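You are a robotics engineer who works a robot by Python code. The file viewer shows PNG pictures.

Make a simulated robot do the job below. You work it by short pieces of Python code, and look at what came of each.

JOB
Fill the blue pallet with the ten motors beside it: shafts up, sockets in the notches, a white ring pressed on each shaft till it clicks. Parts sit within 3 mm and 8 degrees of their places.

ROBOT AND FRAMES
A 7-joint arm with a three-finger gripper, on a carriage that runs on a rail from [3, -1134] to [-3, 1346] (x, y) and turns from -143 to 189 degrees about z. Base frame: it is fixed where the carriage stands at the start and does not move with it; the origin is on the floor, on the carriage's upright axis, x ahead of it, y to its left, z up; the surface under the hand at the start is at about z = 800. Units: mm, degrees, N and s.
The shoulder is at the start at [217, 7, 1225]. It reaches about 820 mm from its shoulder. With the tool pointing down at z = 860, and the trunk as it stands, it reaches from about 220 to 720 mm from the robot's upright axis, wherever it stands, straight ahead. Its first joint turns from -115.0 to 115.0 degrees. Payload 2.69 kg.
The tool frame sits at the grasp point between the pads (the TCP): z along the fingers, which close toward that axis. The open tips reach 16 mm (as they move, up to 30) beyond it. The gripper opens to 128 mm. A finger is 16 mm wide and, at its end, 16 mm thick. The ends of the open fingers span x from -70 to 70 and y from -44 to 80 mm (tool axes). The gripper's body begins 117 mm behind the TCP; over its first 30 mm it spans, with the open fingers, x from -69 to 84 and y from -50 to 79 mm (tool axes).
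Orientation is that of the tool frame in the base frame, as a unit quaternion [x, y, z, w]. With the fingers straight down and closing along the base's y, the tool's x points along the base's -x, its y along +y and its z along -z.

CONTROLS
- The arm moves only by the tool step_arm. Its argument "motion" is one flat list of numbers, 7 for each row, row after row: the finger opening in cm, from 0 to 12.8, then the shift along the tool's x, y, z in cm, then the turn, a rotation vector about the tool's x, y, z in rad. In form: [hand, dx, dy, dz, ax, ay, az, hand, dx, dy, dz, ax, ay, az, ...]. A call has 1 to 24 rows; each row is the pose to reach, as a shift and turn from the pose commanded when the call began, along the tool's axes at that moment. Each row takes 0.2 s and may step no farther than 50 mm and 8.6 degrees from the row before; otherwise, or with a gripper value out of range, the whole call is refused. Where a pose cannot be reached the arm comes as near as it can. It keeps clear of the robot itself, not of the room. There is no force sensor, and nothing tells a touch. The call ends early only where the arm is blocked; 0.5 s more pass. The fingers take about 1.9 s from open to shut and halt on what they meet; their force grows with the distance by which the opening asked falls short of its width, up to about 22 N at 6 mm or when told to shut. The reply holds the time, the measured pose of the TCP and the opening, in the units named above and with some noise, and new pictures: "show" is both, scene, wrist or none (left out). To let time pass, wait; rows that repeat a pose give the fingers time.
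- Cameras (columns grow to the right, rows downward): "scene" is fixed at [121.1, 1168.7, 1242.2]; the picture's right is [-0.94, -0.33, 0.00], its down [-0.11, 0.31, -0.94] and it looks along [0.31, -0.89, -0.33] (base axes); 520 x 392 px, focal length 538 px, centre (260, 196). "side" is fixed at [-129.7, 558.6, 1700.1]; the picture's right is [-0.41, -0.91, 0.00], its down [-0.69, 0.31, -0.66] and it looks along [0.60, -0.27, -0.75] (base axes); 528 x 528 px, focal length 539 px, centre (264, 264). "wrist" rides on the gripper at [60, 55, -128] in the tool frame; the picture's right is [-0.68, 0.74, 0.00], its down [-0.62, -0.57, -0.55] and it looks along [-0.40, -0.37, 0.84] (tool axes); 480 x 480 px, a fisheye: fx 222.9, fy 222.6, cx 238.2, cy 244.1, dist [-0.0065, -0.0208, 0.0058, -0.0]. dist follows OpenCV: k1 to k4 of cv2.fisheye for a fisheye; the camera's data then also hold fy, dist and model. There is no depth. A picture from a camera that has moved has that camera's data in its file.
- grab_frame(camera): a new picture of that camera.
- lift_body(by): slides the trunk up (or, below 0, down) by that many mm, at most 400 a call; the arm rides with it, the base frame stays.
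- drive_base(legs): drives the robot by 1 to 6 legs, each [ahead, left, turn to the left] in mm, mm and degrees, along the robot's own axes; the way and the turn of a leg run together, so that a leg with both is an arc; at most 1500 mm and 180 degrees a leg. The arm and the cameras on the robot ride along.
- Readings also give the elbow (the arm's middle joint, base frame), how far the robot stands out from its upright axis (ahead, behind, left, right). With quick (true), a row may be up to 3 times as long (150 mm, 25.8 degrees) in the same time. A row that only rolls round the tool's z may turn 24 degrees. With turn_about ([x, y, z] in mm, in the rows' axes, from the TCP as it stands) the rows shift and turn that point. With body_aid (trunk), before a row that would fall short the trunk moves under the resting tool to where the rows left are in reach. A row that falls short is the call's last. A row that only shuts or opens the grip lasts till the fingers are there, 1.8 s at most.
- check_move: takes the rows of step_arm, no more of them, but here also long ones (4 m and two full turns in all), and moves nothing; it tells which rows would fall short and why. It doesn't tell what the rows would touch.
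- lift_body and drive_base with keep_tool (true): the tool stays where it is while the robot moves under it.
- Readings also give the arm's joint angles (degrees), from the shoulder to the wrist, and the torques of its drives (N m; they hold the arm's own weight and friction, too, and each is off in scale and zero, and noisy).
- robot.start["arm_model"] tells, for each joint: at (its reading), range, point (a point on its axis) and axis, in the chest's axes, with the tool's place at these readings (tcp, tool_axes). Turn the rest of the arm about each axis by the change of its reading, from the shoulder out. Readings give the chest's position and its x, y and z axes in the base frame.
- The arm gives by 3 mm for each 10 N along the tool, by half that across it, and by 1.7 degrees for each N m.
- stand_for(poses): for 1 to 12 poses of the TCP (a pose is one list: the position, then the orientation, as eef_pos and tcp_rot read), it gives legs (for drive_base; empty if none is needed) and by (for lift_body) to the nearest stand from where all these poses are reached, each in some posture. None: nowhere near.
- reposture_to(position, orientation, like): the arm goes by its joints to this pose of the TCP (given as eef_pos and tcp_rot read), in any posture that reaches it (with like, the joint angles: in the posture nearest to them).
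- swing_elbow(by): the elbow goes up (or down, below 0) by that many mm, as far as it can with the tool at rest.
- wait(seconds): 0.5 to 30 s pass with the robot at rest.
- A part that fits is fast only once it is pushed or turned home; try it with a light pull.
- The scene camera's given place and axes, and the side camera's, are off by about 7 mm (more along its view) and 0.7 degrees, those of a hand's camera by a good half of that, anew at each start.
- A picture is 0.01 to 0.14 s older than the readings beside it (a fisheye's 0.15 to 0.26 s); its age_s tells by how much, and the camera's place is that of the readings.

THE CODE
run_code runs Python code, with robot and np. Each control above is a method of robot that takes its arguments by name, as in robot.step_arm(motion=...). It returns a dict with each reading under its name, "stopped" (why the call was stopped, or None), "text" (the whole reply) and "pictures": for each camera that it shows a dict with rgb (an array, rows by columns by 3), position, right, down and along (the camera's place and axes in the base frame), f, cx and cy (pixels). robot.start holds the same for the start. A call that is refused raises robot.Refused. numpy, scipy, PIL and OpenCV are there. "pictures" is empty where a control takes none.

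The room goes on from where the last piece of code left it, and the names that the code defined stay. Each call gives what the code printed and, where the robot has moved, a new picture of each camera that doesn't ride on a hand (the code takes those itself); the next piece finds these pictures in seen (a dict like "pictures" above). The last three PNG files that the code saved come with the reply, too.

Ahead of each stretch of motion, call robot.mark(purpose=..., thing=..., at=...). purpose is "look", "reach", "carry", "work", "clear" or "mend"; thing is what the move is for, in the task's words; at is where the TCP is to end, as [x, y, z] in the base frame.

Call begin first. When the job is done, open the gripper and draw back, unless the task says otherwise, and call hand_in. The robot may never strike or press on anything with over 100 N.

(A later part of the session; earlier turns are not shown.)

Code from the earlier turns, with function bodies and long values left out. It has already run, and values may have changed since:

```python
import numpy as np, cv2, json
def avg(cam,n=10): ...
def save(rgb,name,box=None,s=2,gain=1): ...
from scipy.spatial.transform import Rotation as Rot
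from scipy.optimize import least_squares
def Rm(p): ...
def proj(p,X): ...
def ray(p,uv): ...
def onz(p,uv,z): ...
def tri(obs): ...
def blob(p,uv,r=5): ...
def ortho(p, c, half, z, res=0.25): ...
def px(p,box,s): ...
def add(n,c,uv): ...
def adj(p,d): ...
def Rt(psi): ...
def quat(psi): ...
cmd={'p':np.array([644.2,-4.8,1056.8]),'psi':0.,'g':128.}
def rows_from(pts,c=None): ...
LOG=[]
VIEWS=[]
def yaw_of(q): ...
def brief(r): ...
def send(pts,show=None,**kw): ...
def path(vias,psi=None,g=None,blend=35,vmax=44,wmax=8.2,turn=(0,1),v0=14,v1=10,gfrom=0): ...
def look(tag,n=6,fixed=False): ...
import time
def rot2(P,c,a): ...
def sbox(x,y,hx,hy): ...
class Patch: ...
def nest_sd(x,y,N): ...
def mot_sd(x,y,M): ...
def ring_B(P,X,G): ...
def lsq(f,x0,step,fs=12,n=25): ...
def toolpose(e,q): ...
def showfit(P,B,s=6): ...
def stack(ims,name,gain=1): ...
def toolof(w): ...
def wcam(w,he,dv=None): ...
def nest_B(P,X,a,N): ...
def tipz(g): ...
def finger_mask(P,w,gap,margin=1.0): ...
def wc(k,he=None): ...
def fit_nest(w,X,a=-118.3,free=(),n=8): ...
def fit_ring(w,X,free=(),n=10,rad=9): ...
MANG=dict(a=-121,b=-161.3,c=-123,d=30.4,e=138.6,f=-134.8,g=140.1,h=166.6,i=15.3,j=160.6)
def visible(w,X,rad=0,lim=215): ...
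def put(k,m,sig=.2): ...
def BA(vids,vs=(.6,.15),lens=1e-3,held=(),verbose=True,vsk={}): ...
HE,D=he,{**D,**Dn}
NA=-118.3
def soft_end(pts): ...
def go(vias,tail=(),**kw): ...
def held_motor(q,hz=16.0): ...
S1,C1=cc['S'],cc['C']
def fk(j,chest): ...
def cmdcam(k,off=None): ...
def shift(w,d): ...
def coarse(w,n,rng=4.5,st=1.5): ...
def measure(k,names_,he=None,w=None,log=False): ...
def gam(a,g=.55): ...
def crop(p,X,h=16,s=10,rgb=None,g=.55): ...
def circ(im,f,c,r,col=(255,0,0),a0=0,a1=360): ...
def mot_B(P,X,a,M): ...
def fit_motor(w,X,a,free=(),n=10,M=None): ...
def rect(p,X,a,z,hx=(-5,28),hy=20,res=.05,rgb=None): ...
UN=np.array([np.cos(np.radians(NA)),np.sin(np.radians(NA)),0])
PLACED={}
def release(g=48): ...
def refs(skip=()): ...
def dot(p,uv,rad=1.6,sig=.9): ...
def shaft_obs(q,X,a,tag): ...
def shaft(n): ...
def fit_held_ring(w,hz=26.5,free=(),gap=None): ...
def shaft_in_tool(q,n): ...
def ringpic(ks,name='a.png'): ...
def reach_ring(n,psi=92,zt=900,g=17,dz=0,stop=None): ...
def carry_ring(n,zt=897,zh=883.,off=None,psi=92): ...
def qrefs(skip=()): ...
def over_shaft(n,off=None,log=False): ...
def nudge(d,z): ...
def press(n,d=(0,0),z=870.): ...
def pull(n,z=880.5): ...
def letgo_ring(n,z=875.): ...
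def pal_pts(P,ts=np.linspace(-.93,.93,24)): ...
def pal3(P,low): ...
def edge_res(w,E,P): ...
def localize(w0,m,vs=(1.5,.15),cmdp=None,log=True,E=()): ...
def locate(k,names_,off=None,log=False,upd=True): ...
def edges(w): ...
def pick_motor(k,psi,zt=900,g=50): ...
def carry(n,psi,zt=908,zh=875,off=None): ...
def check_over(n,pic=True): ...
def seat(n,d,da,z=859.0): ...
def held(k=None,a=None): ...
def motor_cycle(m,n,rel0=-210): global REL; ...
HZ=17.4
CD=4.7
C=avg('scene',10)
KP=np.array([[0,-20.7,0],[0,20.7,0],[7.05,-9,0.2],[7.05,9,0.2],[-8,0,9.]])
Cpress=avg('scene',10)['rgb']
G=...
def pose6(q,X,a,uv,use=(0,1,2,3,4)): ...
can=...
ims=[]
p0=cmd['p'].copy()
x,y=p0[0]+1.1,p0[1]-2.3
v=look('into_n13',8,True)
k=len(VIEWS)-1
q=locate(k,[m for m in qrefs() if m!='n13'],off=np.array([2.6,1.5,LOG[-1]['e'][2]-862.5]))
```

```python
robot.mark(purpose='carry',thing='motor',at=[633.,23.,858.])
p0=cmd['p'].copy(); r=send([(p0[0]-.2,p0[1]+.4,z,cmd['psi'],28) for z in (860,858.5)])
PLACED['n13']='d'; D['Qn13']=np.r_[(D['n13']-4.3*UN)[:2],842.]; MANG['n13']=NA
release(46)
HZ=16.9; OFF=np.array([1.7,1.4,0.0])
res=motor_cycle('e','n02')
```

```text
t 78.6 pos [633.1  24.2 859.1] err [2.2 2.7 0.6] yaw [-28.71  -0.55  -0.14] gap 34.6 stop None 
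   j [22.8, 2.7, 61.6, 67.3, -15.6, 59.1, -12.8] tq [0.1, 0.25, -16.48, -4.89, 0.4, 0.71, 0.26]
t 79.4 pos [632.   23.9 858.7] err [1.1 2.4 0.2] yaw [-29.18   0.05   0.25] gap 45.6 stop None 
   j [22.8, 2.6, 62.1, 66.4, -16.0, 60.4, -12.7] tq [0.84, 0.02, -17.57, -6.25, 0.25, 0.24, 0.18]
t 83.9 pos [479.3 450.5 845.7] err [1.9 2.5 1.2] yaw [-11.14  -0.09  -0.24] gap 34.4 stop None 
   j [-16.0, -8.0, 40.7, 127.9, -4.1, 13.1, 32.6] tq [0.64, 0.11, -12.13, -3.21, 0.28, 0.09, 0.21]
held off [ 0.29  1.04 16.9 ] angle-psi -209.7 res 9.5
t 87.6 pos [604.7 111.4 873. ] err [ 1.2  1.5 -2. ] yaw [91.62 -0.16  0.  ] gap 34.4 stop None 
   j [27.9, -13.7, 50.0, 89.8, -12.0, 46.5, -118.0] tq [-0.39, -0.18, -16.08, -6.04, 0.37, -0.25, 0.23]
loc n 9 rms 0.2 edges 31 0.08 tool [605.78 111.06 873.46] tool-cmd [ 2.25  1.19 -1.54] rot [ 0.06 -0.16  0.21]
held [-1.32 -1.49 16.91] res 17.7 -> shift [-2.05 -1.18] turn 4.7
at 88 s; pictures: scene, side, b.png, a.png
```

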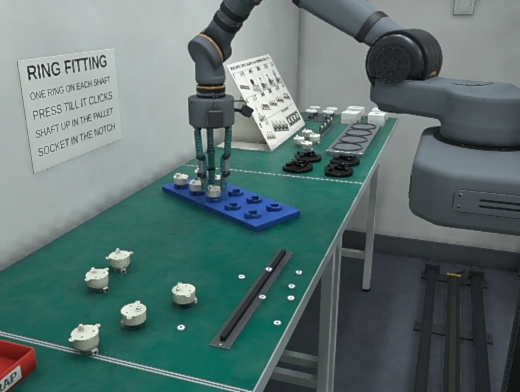

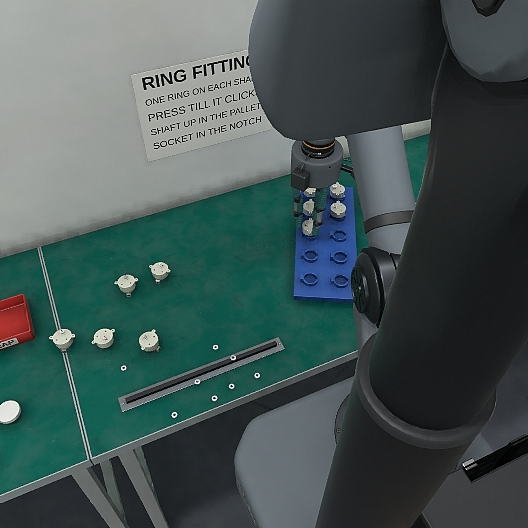

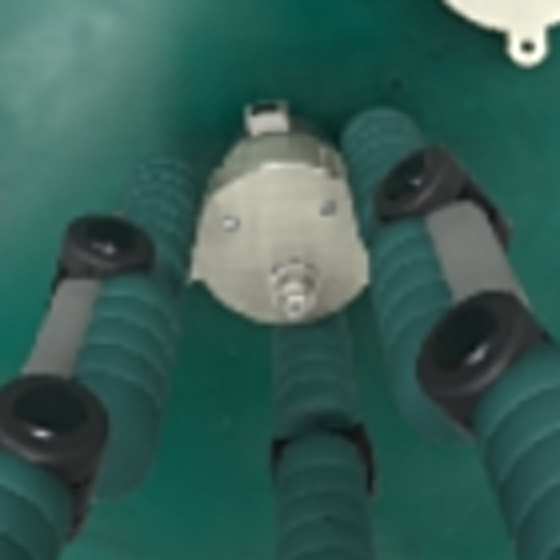

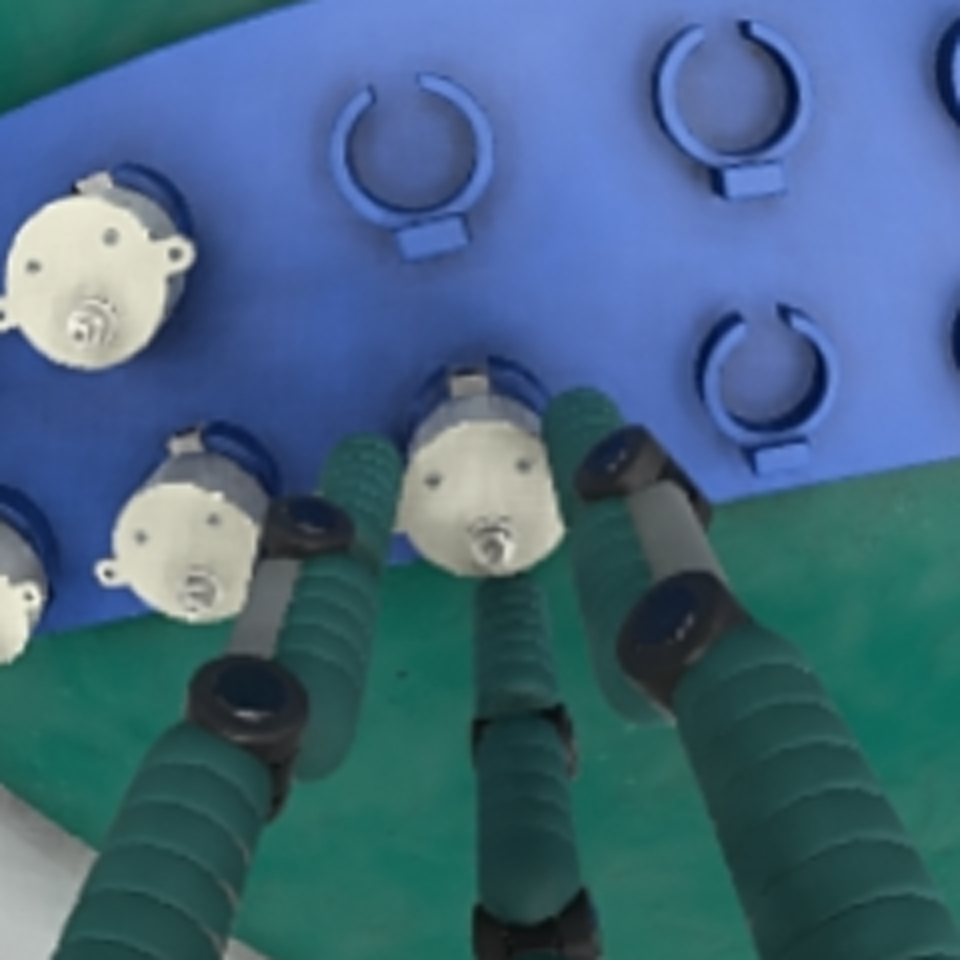

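```python
k=len(VIEWS)-1; q=VIEWS[k]['q_']; e,R=q['tool']
for hz in (24,26,28,30,31.5):
    X=e+R[:,2]*hz; x,s,im=fit_motor(q,X,NA); print(hz,X[2].round(1),R.T@(np.array([x[0],x[1],X[2]])-e),x[2].round(1),round(s,2),'along',(-(x[:2]-D['n02'][:2])@UN[:2]).round(2),'across',np.cross(UN[:2],x[:2]-D['n02'][:2]).round(2))
C=avg('scene',10); im,f=crop(C1,D['n02']+[0,0,15],24,18,rgb=C['rgb'],g=.8); circ(im,f,D['n02'],16.2,(0,255,0)); circ(im,f,D['n02']-4.2*UN+[0,0,19.5],17.8,(255,0,0)); save(im,'c.png',None,1)
ims=[cv2.resize(np.asarray(VIEWS[kk]['w']['rgb'][182:258,205:279],np.float32),None,fx=9,fy=9,interpolation=cv2.INTER_CUBIC)*1.2 for kk in (k-1,k)]
stack([np.concatenate(ims,1)],'a.png')
```

```text
24 849.5 [ 1.53  1.56 23.99] -119.9 13.53 along 2.72 across 0.05
26 847.5 [ 0.9   0.87 26.  ] -120.3 12.43 along 3.63 across 0.34
28 845.5 [ 0.28  0.15 28.  ] -120.5 11.77 along 4.53 across 0.65
30 843.5 [-0.43 -0.55 30.  ] -120.7 11.38 along 5.49 across 0.91
31.5 842.0 [-0.98 -1.1  31.5 ] -120.8 11.29 along 6.25 across 1.11
at 88 s; pictures: c.png, a.png
```

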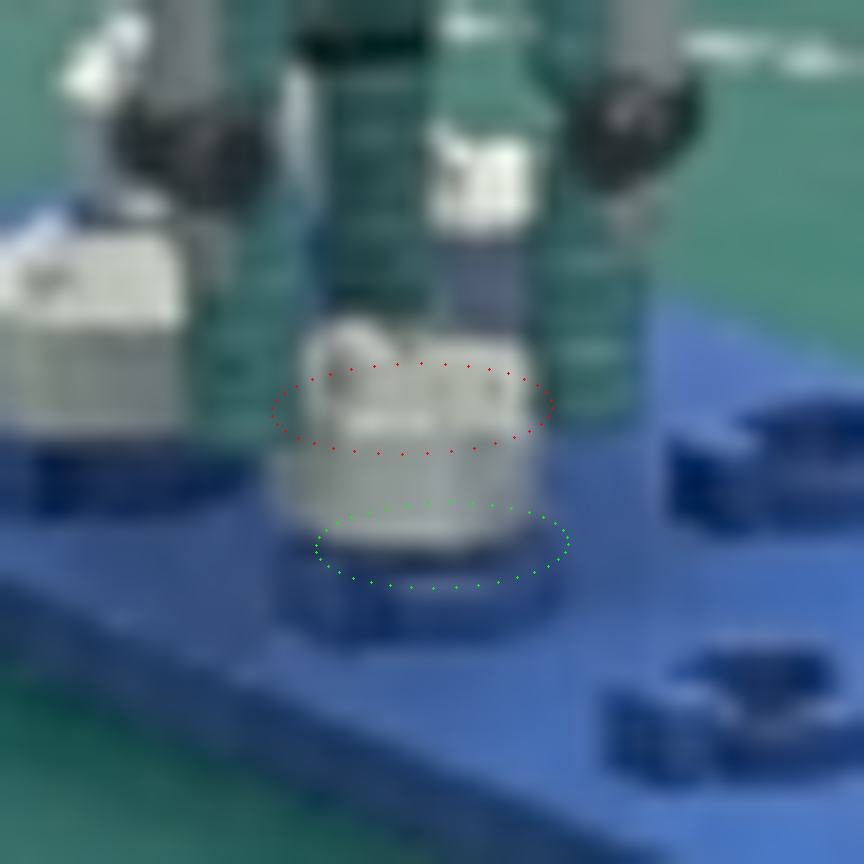

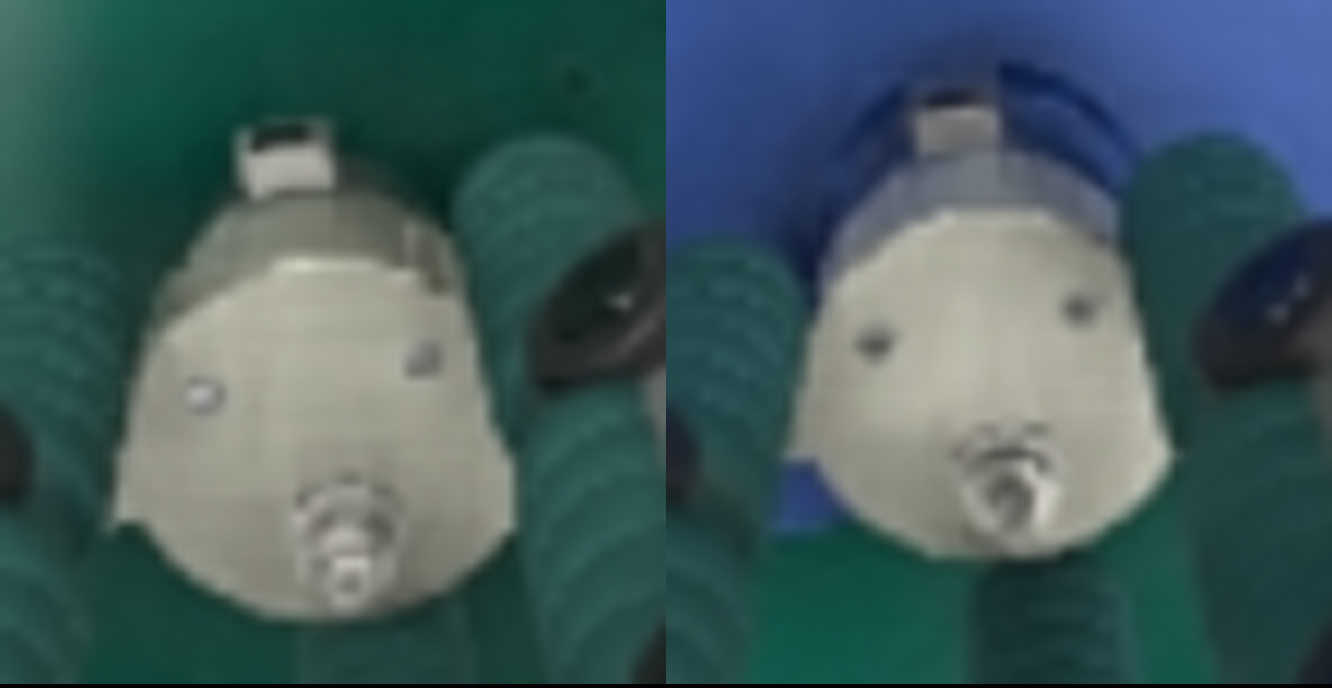

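```python
robot.mark(purpose='carry',thing='motor',at=[605.3,111.3,870.])
p0=cmd['p'].copy(); r=send([(p0[0]-.5,p0[1]+.2,z,cmd['psi']+1.2,28) for z in (873,871.2,870.5)])
PLACED['n02']='e'; D['Qn02']=np.r_[(D['n02']-4.3*UN)[:2],842.]; MANG['n02']=NA
release(46)
v=look('released_n02',8); k=len(VIEWS)-1; q=locate(k,qrefs(['n02']),off=np.array([1.8,1.3,-.5]))
def report(q,ns):
    for n in ns:
        x,s,im=fit_motor(q,D['Q'+n],MANG[n]); dd=x[:2]-D[n][:2]; print(n,'along',(-dd@UN[:2]).round(2),'across',np.cross(UN[:2],dd).round(2),'angle',round(x[2],1),'res',round(s,1))
report(q,['n02','n13','n03'])
save(v['w']['rgb'],'a.png',(110,120,310,300),5,1.3)
```

```text
t 88.3 pos [603.8 111.4 872.4] err [0.8 1.3 1.9] yaw [92.59 -0.32  0.01] gap 34.4 stop None 
   j [28.1, -13.9, 50.3, 90.2, -11.8, 45.7, -118.7] tq [1.04, -0.29, -15.27, -4.82, 0.3, 0.16, 0.29]
t 89.1 pos [604.3 112.1 871.1] err [1.3 2.  0.6] yaw [93.08 -0.16  0.  ] gap 45.6 stop None 
   j [28.1, -14.0, 50.4, 90.2, -11.8, 45.5, -119.1] tq [0.55, 0.09, -16.09, -5.27, 0.23, 0.14, 0.23]
loc n 8 rms 0.07 edges 30 0.07 tool [605.08 111.03 869.67] tool-cmd [ 2.05  0.97 -0.83] rot [ 0.02 -0.24  0.5 ]
n02 along 4.57 across 0.21 angle -119.6 res 11.2
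n13 along 4.52 across 0.04 angle -118.8 res 10.2
n03 along 4.24 across 0.83 angle -118.7 res 7.7
at 89 s; pictures: scene, side, a.png
```

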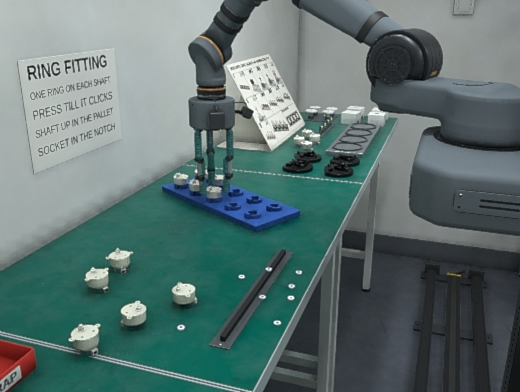

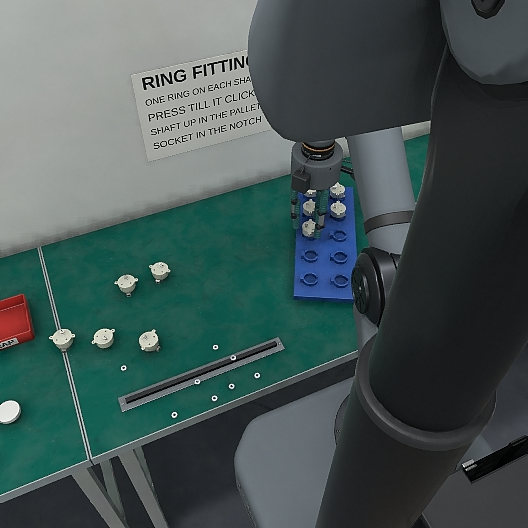

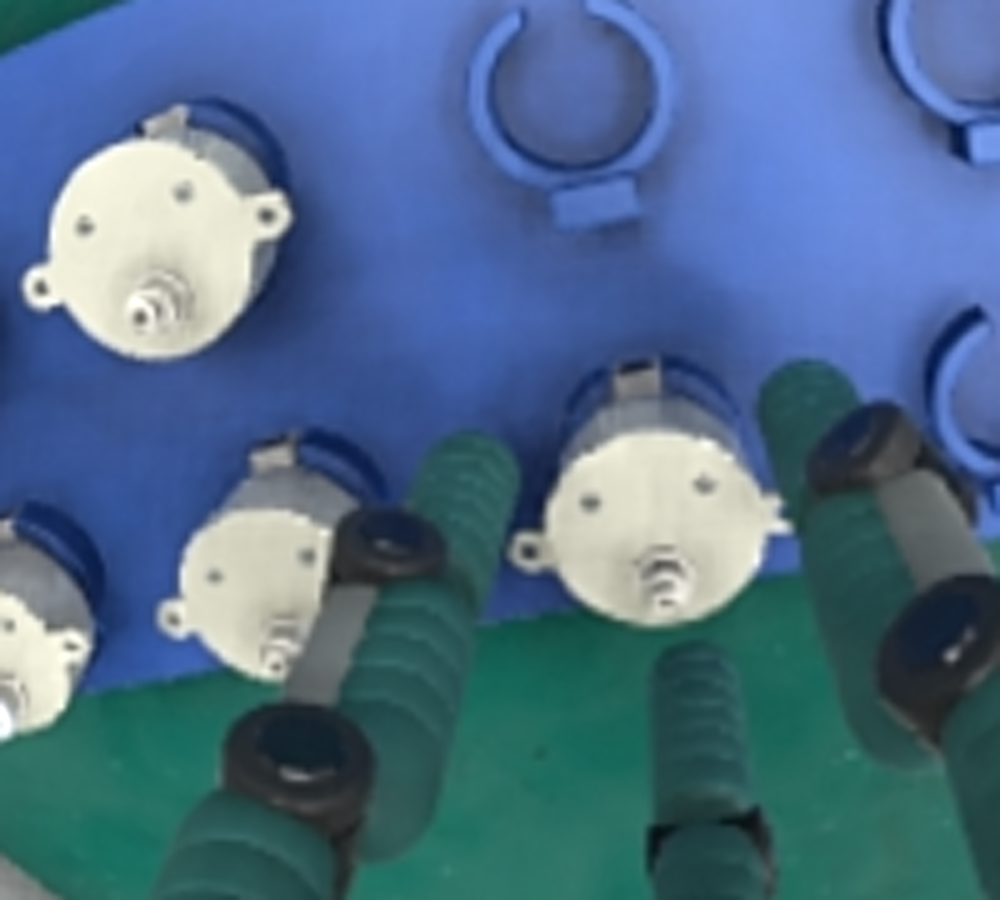

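```python
GM=24
def pick_motor(k,psi,zt=900,g=50):
    X=D['M'+k]; T=np.array([X[0],X[1],843.3])-OFF; p0=cmd['p']
    robot.mark(purpose='reach',thing='motor',at=[float(X[0]),float(X[1]),843.3])
    vias=([(p0[0],p0[1],zt+6)] if p0[2]<zt-5 else [])+[(T[0],T[1],zt-10),T]
    L=np.linalg.norm(np.diff(np.array([p0]+vias),axis=0),axis=1)
    a=(L[0]*.7/L.sum() if len(vias)==3 else 0); b=1-L[-1]*.7/L.sum()
    pts=path(vias,psi=psi,g=g,turn=(a,b),blend=22,v1=3,gfrom=35 if len(vias)==3 else 0)+[(*T,psi,GM)]
    while len(pts)>24: n=len(pts)//2; send(pts[:n]); pts=pts[n:]
    r=send(pts); v=look('grip_'+k,6); x=held(); save(v['w']['rgb'],'b.png',(170,170,310,310),4,1.3)
    return x[2]-psi
def carry(n,psi,zt=910,zh=875,off=None):
    off=OFF if off is None else off; X=D[n]-CD*UN; T=np.array([X[0],X[1],zh])-off; p0=cmd['p']
    robot.mark(purpose='carry',thing='motor',at=[float(X[0]),float(X[1]),858.5])
    vias=[(p0[0],p0[1],zt),(T[0],T[1],zt),T]; L=np.linalg.norm(np.diff(np.array([p0]+vias),axis=0),axis=1)
    return go(vias,psi=psi,turn=(L[0]*.55/L.sum(),1-L[-1]*.7/L.sum()),blend=22,v0=7,v1=2,tail=[(*T,psi,GM)])
def in_hand(q):
    """the held motor's top, taken to lie on the tool axis along the camera's line of sight"""
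    e,R=q['tool']; hz=HZ; c=np.array([63.6,55.3])/84.3; best=None
    for h0 in (HZ,HZ+6,HZ+11):
        x,s,im=fit_motor(q,e+R[:,2]*h0,cmd['psi']+REL)
        if best is None or s<best[1]-.5: best=(x,s,h0)
        if s<12.5 and h0==HZ: break
    x,s,hz=best
    for i in range(2):
        o=R.T@(np.array([x[0],x[1],e[2]-hz])-e); hz+=(o[:2]@c)/84.3*(129+hz); x,s,im=fit_motor(q,e+R[:,2]*hz,x[2])
    o=R.T@(np.array([x[0],x[1],e[2]-hz])-e); return x,s,hz,o
def check_over(n,pic=True):
    global HZN
    v=look('over_'+n,6); k=len(VIEWS)-1; q=locate(k,[m for m in qrefs() if m!=n]); e,R=q['tool']
    x,s,hz,o=in_hand(q); HZN=hz; c=(x[:2]+(e+R[:,2]*hz)[:2])/2; d=(D[n]-CD*UN)[:2]-c; da=NA-x[2]
    print('held',o,'res',round(s,1),'top z',round(e[2]-hz,1),'-> shift',d,'turn',round(da,1))
    if pic: save(v['w']['rgb'],'a.png',(120,100,360,340),4,1.3)
    return d,da,e[2]-hz
def seat(n,d,da,ztop):
    p0=cmd['p'].copy(); x,y=p0[0]+d[0],p0[1]+d[1]; ps=cmd['psi']+da; z=p0[2]-(ztop-842)-.3
    zs=[p0[2]+(z-p0[2])*f for f in (.08,.27,.52,.8,.97,1)]
    r=send([(x,y,zz,ps,GM) for zz in zs])
    v=look('in_'+n,6); k=len(VIEWS)-1; q=locate(k,[m for m in qrefs() if m!=n],off=np.array([OFF[0],OFF[1],LOG[-1]['e'][2]-z])); e,R=q['tool']
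    x,s,hz,o=in_hand(q); dd=x[:2]-D[n][:2]
    print('motor top z',round(e[2]-hz,1),'along',(-dd@UN[:2]).round(2),'across',np.cross(UN[:2],dd).round(2),'angle',round(x[2],1))
    D['Q'+n]=np.array([x[0],x[1],842.0]); MANG[n]=x[2]
    save(v['w']['rgb'],'c.png',(170,170,310,310),4,1.3); return e[2]-hz
HZ=16.5; CD=4.35; OFF=np.array([2.0,1.3,-0.3])
res=motor_cycle('g','n12')
```

```text
t 93.4 pos [634.7 451.8 845.2] err [0.7 2.4 1.6] yaw [-9.4  -0.1  -0.12] gap 34.0 stop None 
   j [-10.4, -7.5, 57.6, 81.0, -12.8, 48.1, 14.9] tq [0.69, -0.17, -17.02, -5.46, 0.24, 0.08, 0.25]
held off [ 0.28  0.95 16.5 ] angle-psi -210.3 res 10.6
t 97.4 pos [575.3  56.8 874.4] err [ 2.4  3.5 -0.9] yaw [91.78 -0.16  0.16] gap 34.0 stop None 
   j [33.4, -12.5, 48.7, 92.6, -11.5, 44.9, -124.4] tq [0.46, 0.06, -16.24, -5.16, 0.25, 0.06, 0.22]
loc n 6 rms 0.13 edges 8 0.02 tool [575.17  54.86 875.33] tool-cmd [2.28 1.52 0.03] rot [ 0.05 -0.05 -0.02]
held [-0.03  0.05 17.58] res 11.3 top z 857.8 -> shift [-0.27 -0.25] turn 1.4
at 97 s; pictures: scene, side, b.png, a.png
```

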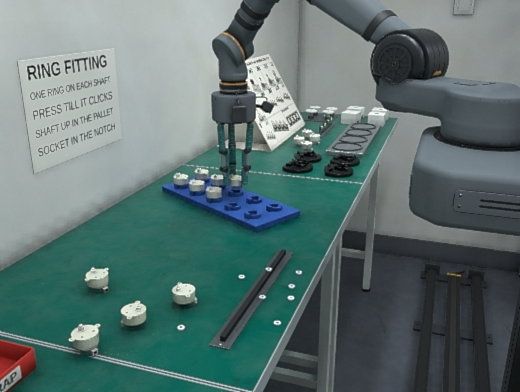

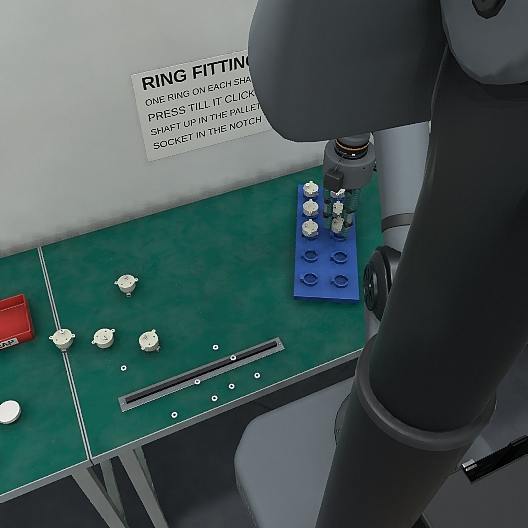

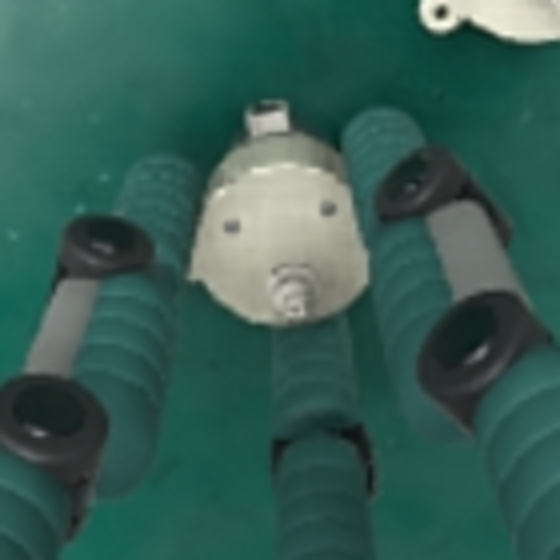

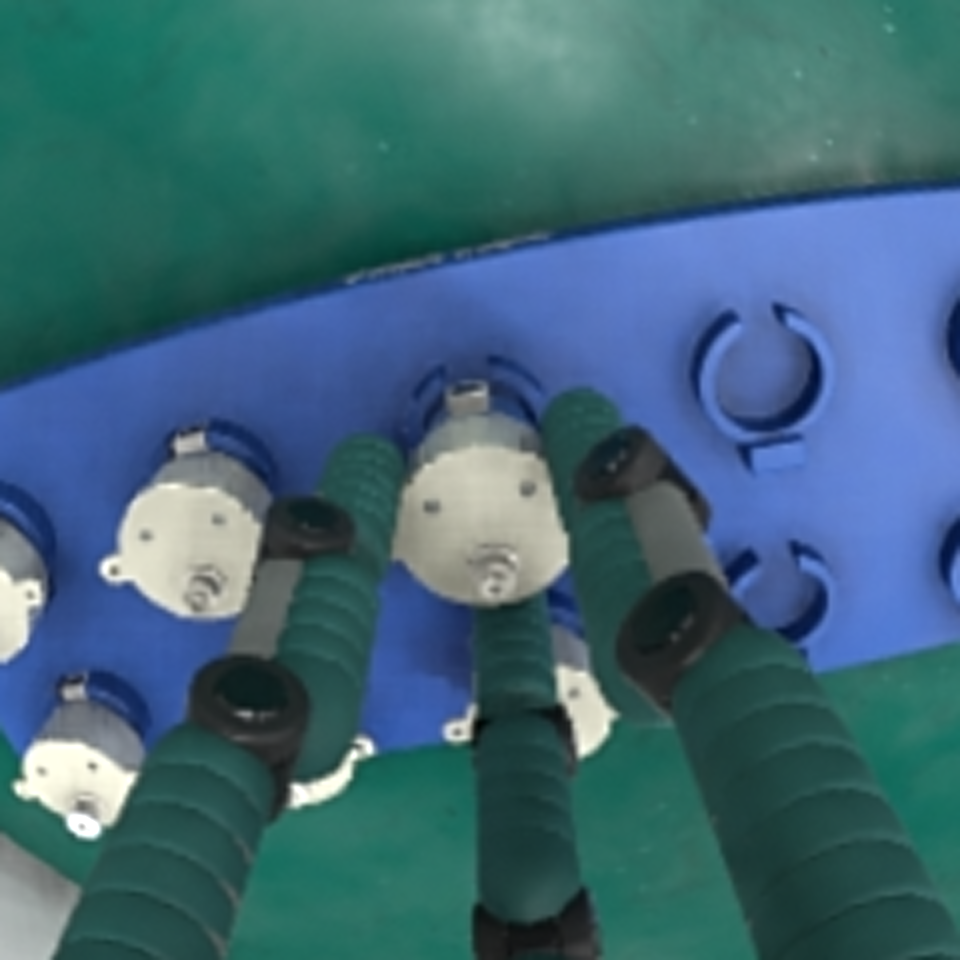

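```python
HZ=17.2
def finish(n,m,res):
    z=seat(n,*res)
    if z<843.5: PLACED[n]=m; release(46); return True
    print('NOT SEATED'); return False
if finish('n12','g',res): res=motor_cycle('f','n01')
```

```text
t 98.8 pos [575.3  55.2 860.4] err [2.7 2.1 1.2] yaw [93.49 -0.24  0.09] gap 34.0 stop None 
   j [33.7, -12.8, 50.6, 93.0, -10.7, 42.1, -125.4] tq [0.86, -0.02, -13.53, -4.65, 0.42, 0.17, 0.18]
loc n 6 rms 0.13 edges 7 0.26 tool [574.65  54.59 860.16] tool-cmd [2.03 1.5  0.92] rot [-0.   -0.15  0.18]
motor top z 842.5 along 4.23 across -0.31 angle -117.9
t 99.6 pos [574.4  55.2 858.7] err [ 1.8  2.1 -0.5] yaw [93.49 -0.24  0.09] gap 46.0 stop None 
   j [33.7, -12.8, 50.8, 93.1, -10.5, 41.7, -125.4] tq [0.46, -0.1, -15.92, -5.06, 0.22, 0.08, 0.25]
t 108.1 pos [471.7 523.3 845. ] err [-0.5  3.   1.4] yaw [74.56 -0.23 -0.11] gap 34.0 stop None 
   j [-10.4, -28.5, 44.0, 118.0, -5.9, 20.6, -40.2] tq [0.61, 0.11, -13.6, -3.61, 0.25, 0.17, 0.22]
held off [-0.15 -2.13 17.2 ] angle-psi -211.4 res 10.5
t 113.9 pos [546.4 142.8 876. ] err [1.5 2.  0.7] yaw [92.51 -0.16  0.17] gap 34.0 stop None 
   j [29.4, -18.5, 41.4, 110.7, -7.9, 32.0, -111.8] tq [0.85, 0.07, -13.62, -4.89, 0.32, 0.06, 0.15]
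loc n 9 rms 0.21 edges 26 0.1 tool [547.53 143.21 873.76] tool-cmd [ 2.6   2.42 -1.54] rot [ 0.05 -0.11  0.16]
held [ 0.68 -0.85 14.35] res 10.6 top z 859.4 -> shift [-1.06 -0.81] turn -0.4
at 116 s; pictures: scene, side, c.png, b.png, a.png
```

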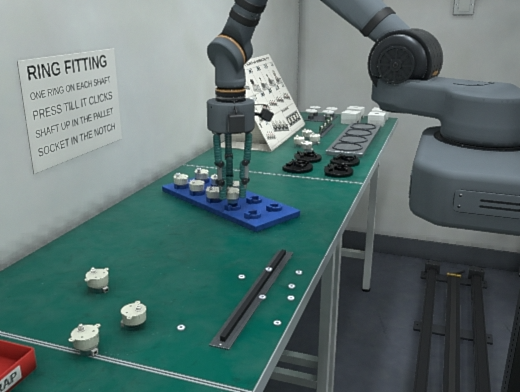

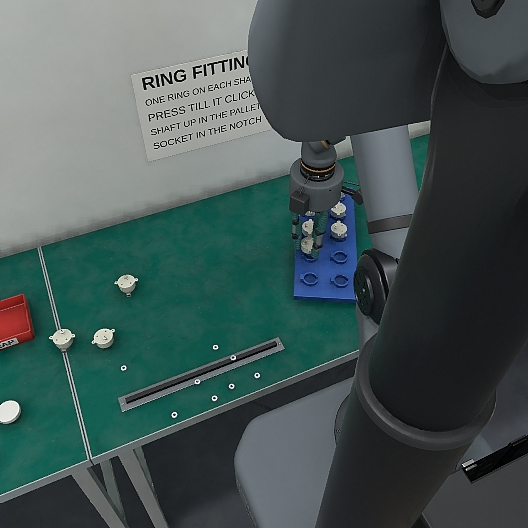

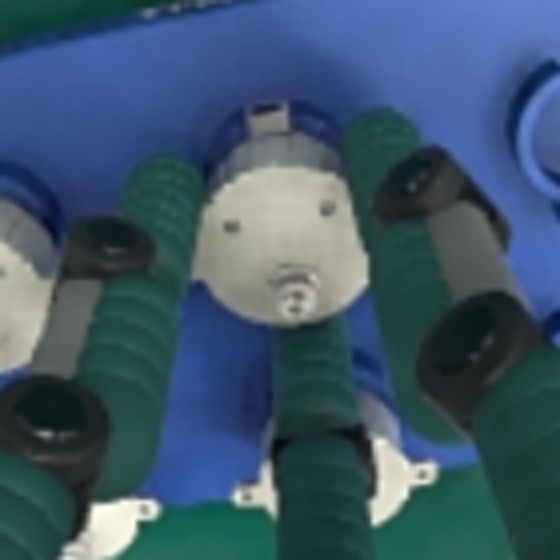

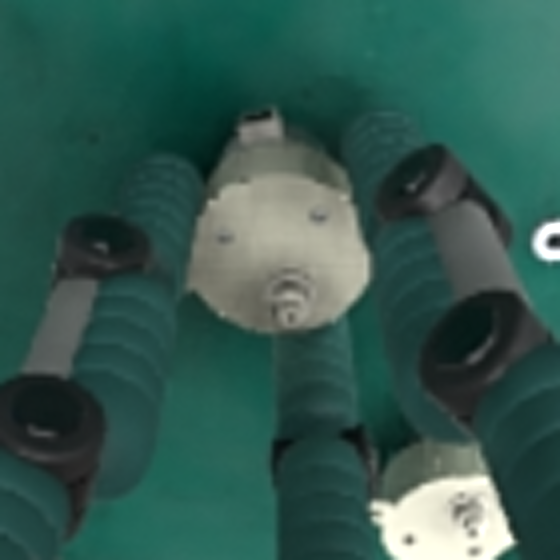

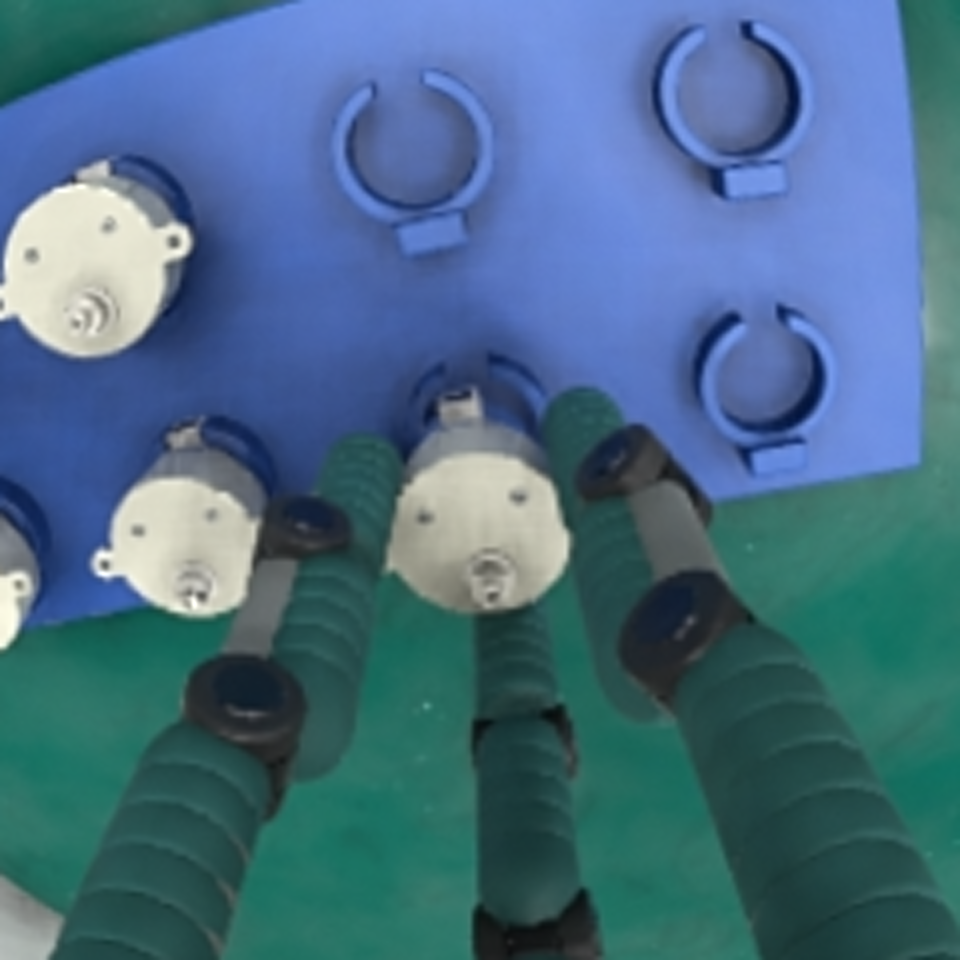

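```python
tags=[v['tag'] for v in VIEWS]
for t in ('grip_g','over_n12','grip_f','over_n01','grip_a','over_n03'):
    kk=tags.index(t); q=cmdcam(kk); e,R=q['tool']; x,s,im=fit_motor(q,e+R[:,2]*17,VIEWS[kk]['psi']-211,['R','rx','ry','hb','s1'],n=20)
    print(t,R.T@(np.array([x[0],x[1],e[2]-17])-e),(x[2]-VIEWS[kk]['psi']).round(1),x[3:],round(s,1))
def ecc(k0,k1,box):
    a,b=[np.asarray(VIEWS[kk]['w']['rgb'][box[1]:box[3],box[0]:box[2]],np.float32).mean(2) for kk in (k0,k1)]
    M=np.eye(2,3,dtype=np.float32); return cv2.findTransformECC(a,b,M,cv2.MOTION_TRANSLATION,(3,60,1e-5),None,1)[1][:,2]
k0,k1=tags.index('over_n12'),tags.index('over_n01')
for nm,b in (('left',(188,226,206,240)),('right',(266,210,286,226)),('far',(240,272,262,290))): print(nm,ecc(k0,k1,b))
ims=[cv2.resize(np.asarray(VIEWS[kk]['w']['rgb'][186:300,185:295],np.float32),None,fx=6,fy=6,interpolation=cv2.INTER_CUBIC)*1.4 for kk in (k0,k1)]
stack([np.concatenate(ims,1)],'a.png')
C=avg('scene',10); q=VIEWS[k1]['q_']; im,f=crop(C1,D['n01']+[0,0,22],22,18,rgb=C['rgb'],g=.8); circ(im,f,D['n01'],16.2,(0,255,0)); circ(im,f,q['tool'][0]-[0,0,17],17.8,(255,0,0)); save(im,'c.png',None,1)
```

```text
grip_g [ 0.67  0.59 17.  ] -211.7 [17.64  6.55  9.27 12.08 20.46] 9.8
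over_n12 [ 0.55  0.39 17.  ] -211.9 [17.47  6.68  9.19 12.23 20.89] 10.6
grip_f [-0.03 -2.03 17.  ] -211.5 [17.5   6.91  9.43 13.33 20.82] 10.1
over_n01 [ 0.02 -1.77 17.  ] -211.1 [17.67  6.71  9.19 11.54 20.86] 9.1
grip_a [-0.08  0.11 17.  ] -209.5 [17.74  6.8   9.44 13.3  20.61] 10.2
over_n03 [ 0.02 -0.23 17.  ] -210.0 [17.52  6.82  9.27 11.32 20.93] 10.8
left [-0.68 -0.3 ]
right [ 0.32 -0.32]
far [0.31 0.15]
at 122 s; pictures: a.png, c.png
```

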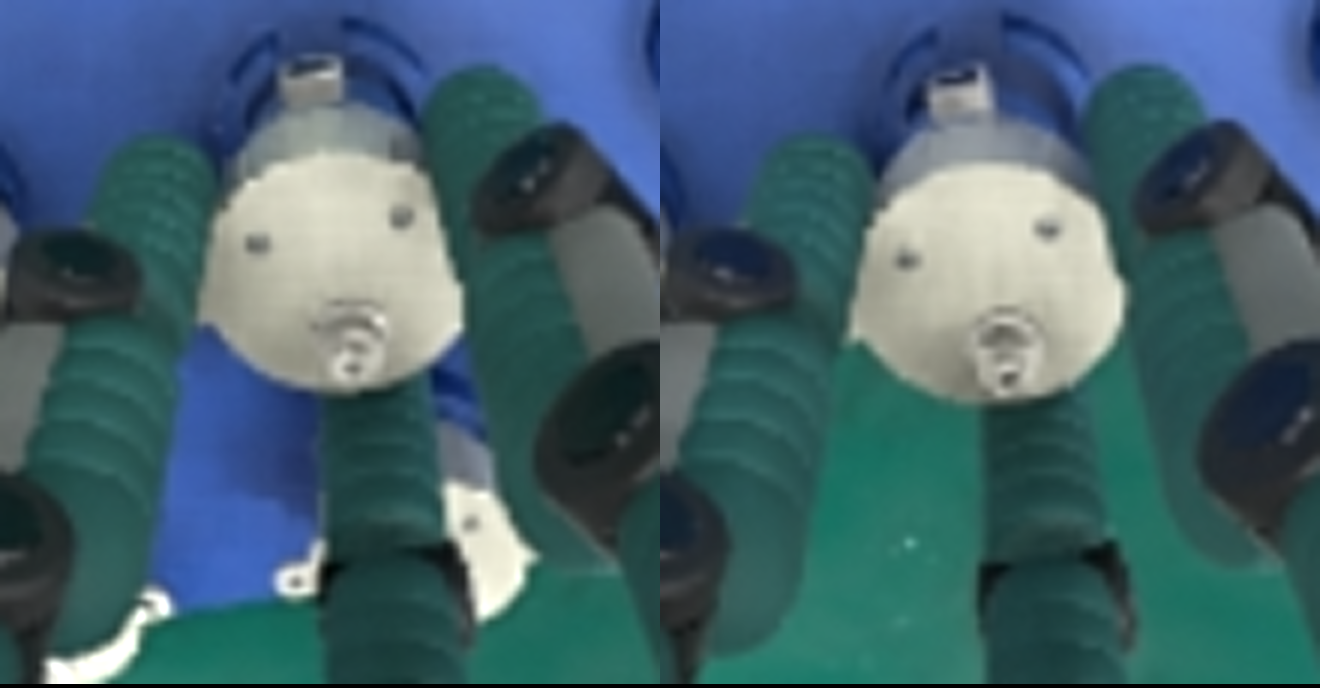

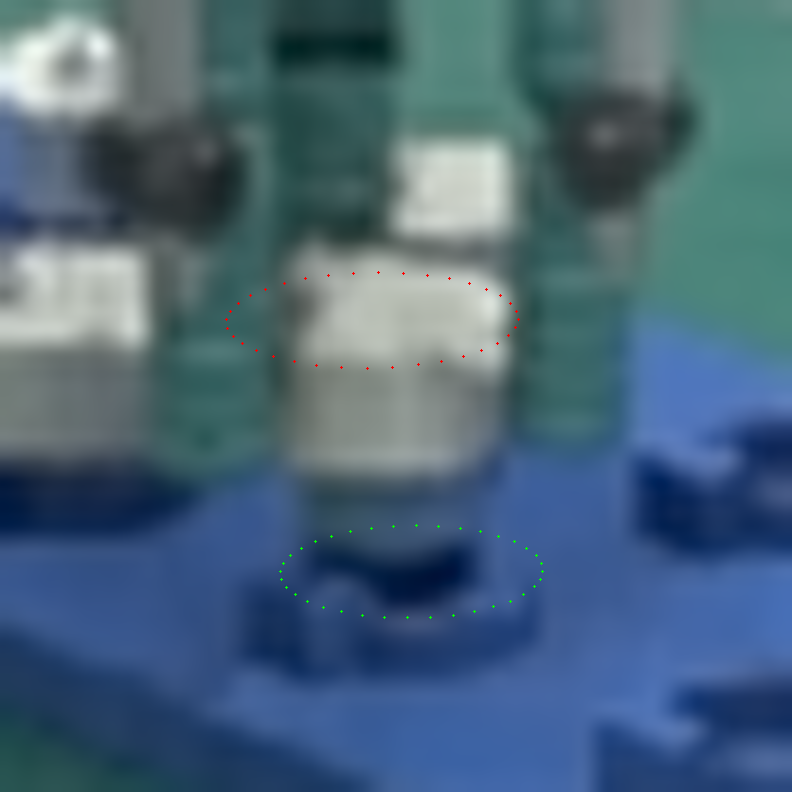

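```python
_in_hand=in_hand
def in_hand(q):
    e,R=q['tool']; x,s,im=fit_motor(q,e+R[:,2]*HZ,cmd['psi']+REL); o=R.T@(np.array([x[0],x[1],e[2]-HZ])-e)
    if s>14.5 or np.linalg.norm(o[:2]-GRIPO[:2])>1.3: print('CHANGED in hand',o,s); return _in_hand(q)
    return x,s,HZ,o
def held(k=None,a=None):
    global GRIPO
    k=len(VIEWS)-1 if k is None else k; q=cmdcam(k); e,R=q['tool']; X=e+R[:,2]*HZ; x,s,im=fit_motor(q,X,cmd['psi']+REL); GRIPO=R.T@(np.array([x[0],x[1],X[2]])-e)
    print('held off',GRIPO,'angle-psi',round(x[2]-VIEWS[k]['psi'],1),'res',round(s,1)); return x
def check_over(n,pic=True):
    v=look('over_'+n,4); k=len(VIEWS)-1; q=locate(k,[m for m in qrefs() if m!=n]); e,R=q['tool']
    x,s,hz,o=in_hand(q); d=(D[n]-CD*UN)[:2]-x[:2]; da=NA-x[2]
    print('held',o,'res',round(s,1),'top z',round(e[2]-hz,1),'-> shift',d,'turn',round(da,1))
    if pic: save(v['w']['rgb'],'a.png',(120,100,360,340),4,1.3)
    return d,da,e[2]-hz
HZ=16.9; CD=4.45; GRIPO=np.array([-.15,-2.1,0])
res=check_over('n01')
p0=cmd['p'].copy(); d,da,zt=res
r=send([(p0[0]+d[0],p0[1]+d[1],z,cmd['psi']+da,GM) for z in (p0[2]-1.5,p0[2]-4,p0[2]-4.5,p0[2]-4.5)])
res=check_over('n01')
```

```text
loc n 9 rms 0.14 edges 26 0.09 tool [547.54 143.19 873.83] tool-cmd [ 2.6   2.4  -1.47] rot [ 0.04 -0.13  0.16]
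held [-0.18 -1.78 16.9 ] res 9.7 top z 856.9 -> shift [-2.36 -1.28] turn -0.2
t 127.9 pos [544.5 141.3 870.6] err [ 1.9  1.8 -0.2] yaw [92.51 -0.24  0.25] gap 34.0 stop None 
   j [29.7, -18.5, 42.0, 111.3, -7.6, 30.7, -111.7] tq [0.97, 0.03, -14.2, -4.27, 0.3, 0.05, 0.23]
loc n 9 rms 0.15 edges 26 0.08 tool [544.79 141.19 869.18] tool-cmd [ 2.22  1.69 -1.62] rot [ 0.06 -0.16  0.38]
held [-0.13 -1.71 16.91] res 9.6 top z 852.3 -> shift [0.44 0.76] turn -0.4
at 130 s; pictures: scene, side, a.png
```

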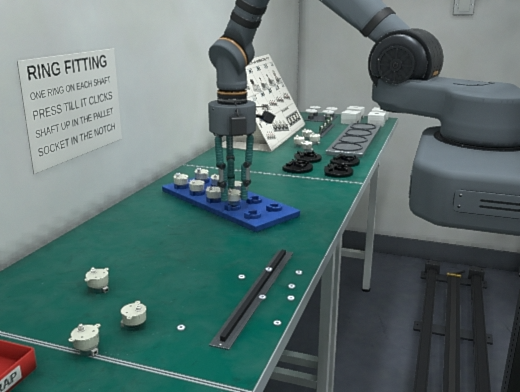

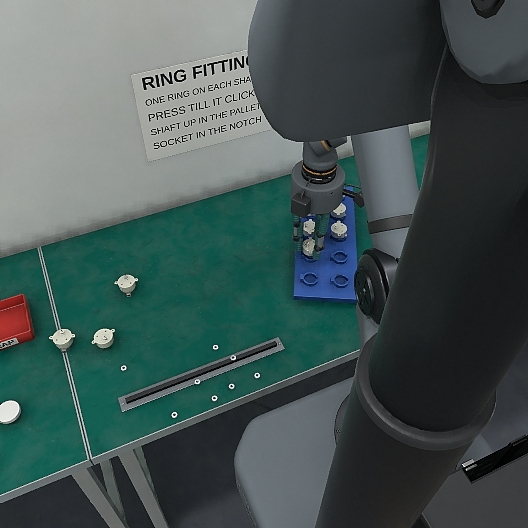

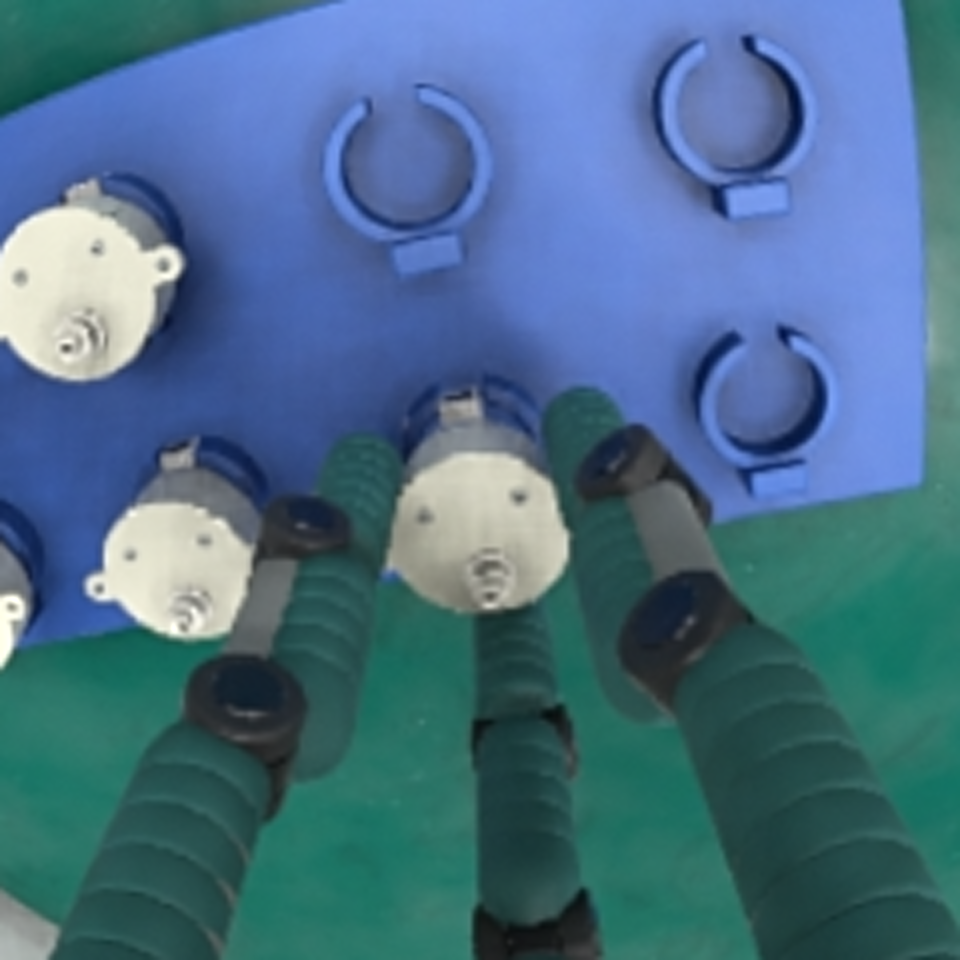

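```python
d,da,zt=res
ok=finish('n01','f',(d*.7,da,zt))
t1=LOG[-1]['time']; time.sleep(1); v=look('released_n01',6); k=len(VIEWS)-1; q=locate(k,qrefs(['n01']),off=np.array([2.2,1.7,-1.5])); report(q,['n01','n02','n12'])
save(v['w']['rgb'],'a.png',(110,120,310,300),5,1.3)
```

```text
t 133.2 pos [544.8 141.1 858.7] err [ 1.9  1.1 -1.5] yaw [91.94 -0.32  0.01] gap 34.0 stop None 
   j [29.6, -18.4, 43.7, 111.1, -7.1, 28.9, -110.7] tq [0.46, 0.04, -13.97, -4.76, 0.14, 0.26, 0.22]
loc n 9 rms 0.16 edges 24 0.1 tool [545.42 141.47 858.68] tool-cmd [ 2.54  1.44 -1.54] rot [ 0.03 -0.09  0.32]
motor top z 841.8 along 4.04 across 0.32 angle -117.8
t 136.2 pos [544.8 141.1 858.7] err [ 1.9  1.1 -1.5] yaw [91.94 -0.32  0.01] gap 46.0 stop None 
   j [29.6, -18.4, 43.7, 111.1, -7.1, 28.9, -110.7] tq [0.79, 0.13, -14.16, -4.37, 0.24, 0.13, 0.19]
loc n 8 rms 0.07 edges 23 0.12 tool [545.35 141.47 858.66] tool-cmd [ 2.47  1.43 -1.56] rot [ 0.03 -0.12  0.32]
n01 along 3.94 across 0.2 angle -117.5 res 10.4
n02 along 4.66 across 0.61 angle -120.0 res 7.3
n12 along 4.01 across 0.08 angle -117.8 res 10.0
at 136 s; pictures: scene, side, c.png, a.png
```

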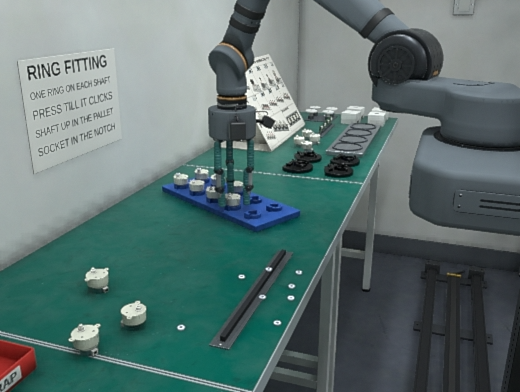

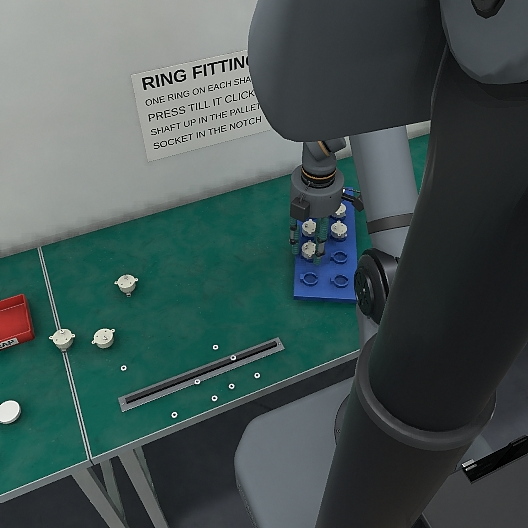

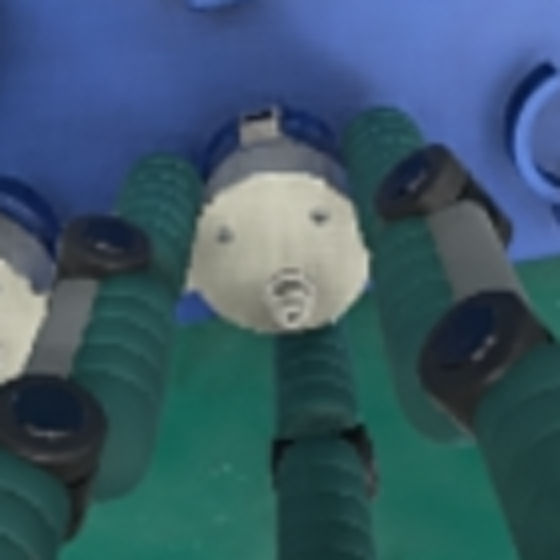

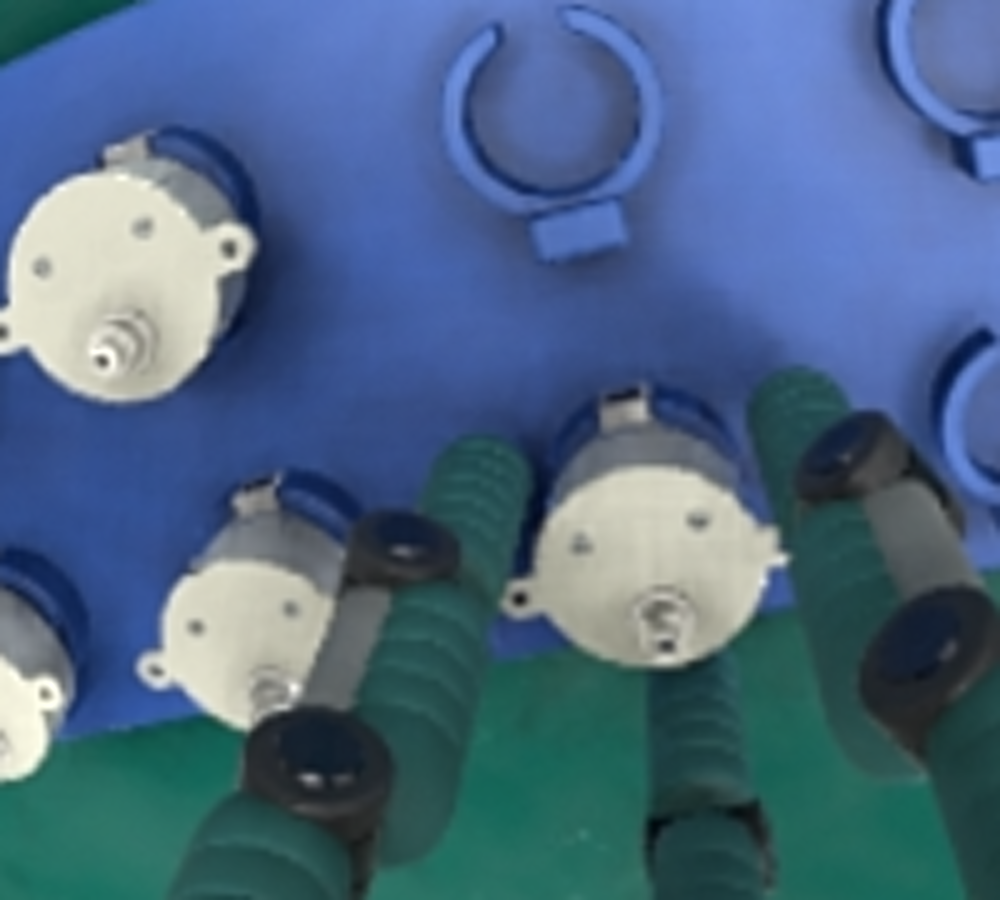

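```python
OFFP=np.array([0.9,2.0,0.2]); OFFN=np.array([2.4,1.8,-1.0])
def motor_cycle(m,n,rel0=-210):
    global REL,OFF
    REL=rel0; psi=(MANG[m]-rel0+180)%360-180; OFF=OFFP
    rel=pick_motor(m,psi); OFF=OFFN
    if abs(LOG[-1]['gap']-34.3)>1.2 or abs(rel-rel0)>4: print('CHECK GRIP'); return None
    ps=NA-(rel*.7+rel0*.3); o=Rt(ps)@np.r_[GRIPO[:2],0]
    carry(n,ps,off=OFFN+o,zh=874.5); return check_over(n)
res=motor_cycle('h','n11')
```

```text
t 140.1 pos [631.6 523.7 844.5] err [1.6 1.8 1.4] yaw [17.72 -0.1   0.13] gap 34.0 stop None 
   j [-13.9, -11.4, 61.5, 71.7, -14.3, 54.4, -7.0] tq [0.5, 0.08, -17.8, -5.57, 0.28, 0.11, 0.21]
held off [ 0.16  0.3  16.9 ] angle-psi -210.2 res 11.1
t 143.8 pos [517.6  88.  875.1] err [ 2.9  3.8 -0.4] yaw [91.78 -0.   -0.16] gap 34.0 stop None 
   j [35.4, -17.0, 40.4, 113.2, -8.0, 30.5, -117.8] tq [0.58, 0.06, -13.51, -4.7, 0.21, 0.25, 0.15]
loc n 6 rms 0.15 edges 3 0.11 tool [517.62  86.34 874.93] tool-cmd [ 2.91  2.1  -0.57] rot [0.04 0.01 0.01]
held [ 0.24 -0.06 16.9 ] res 11.2 top z 858.0 -> shift [-0.88 -0.24] turn 0.7
at 144 s; pictures: scene, side, b.png, a.png
```

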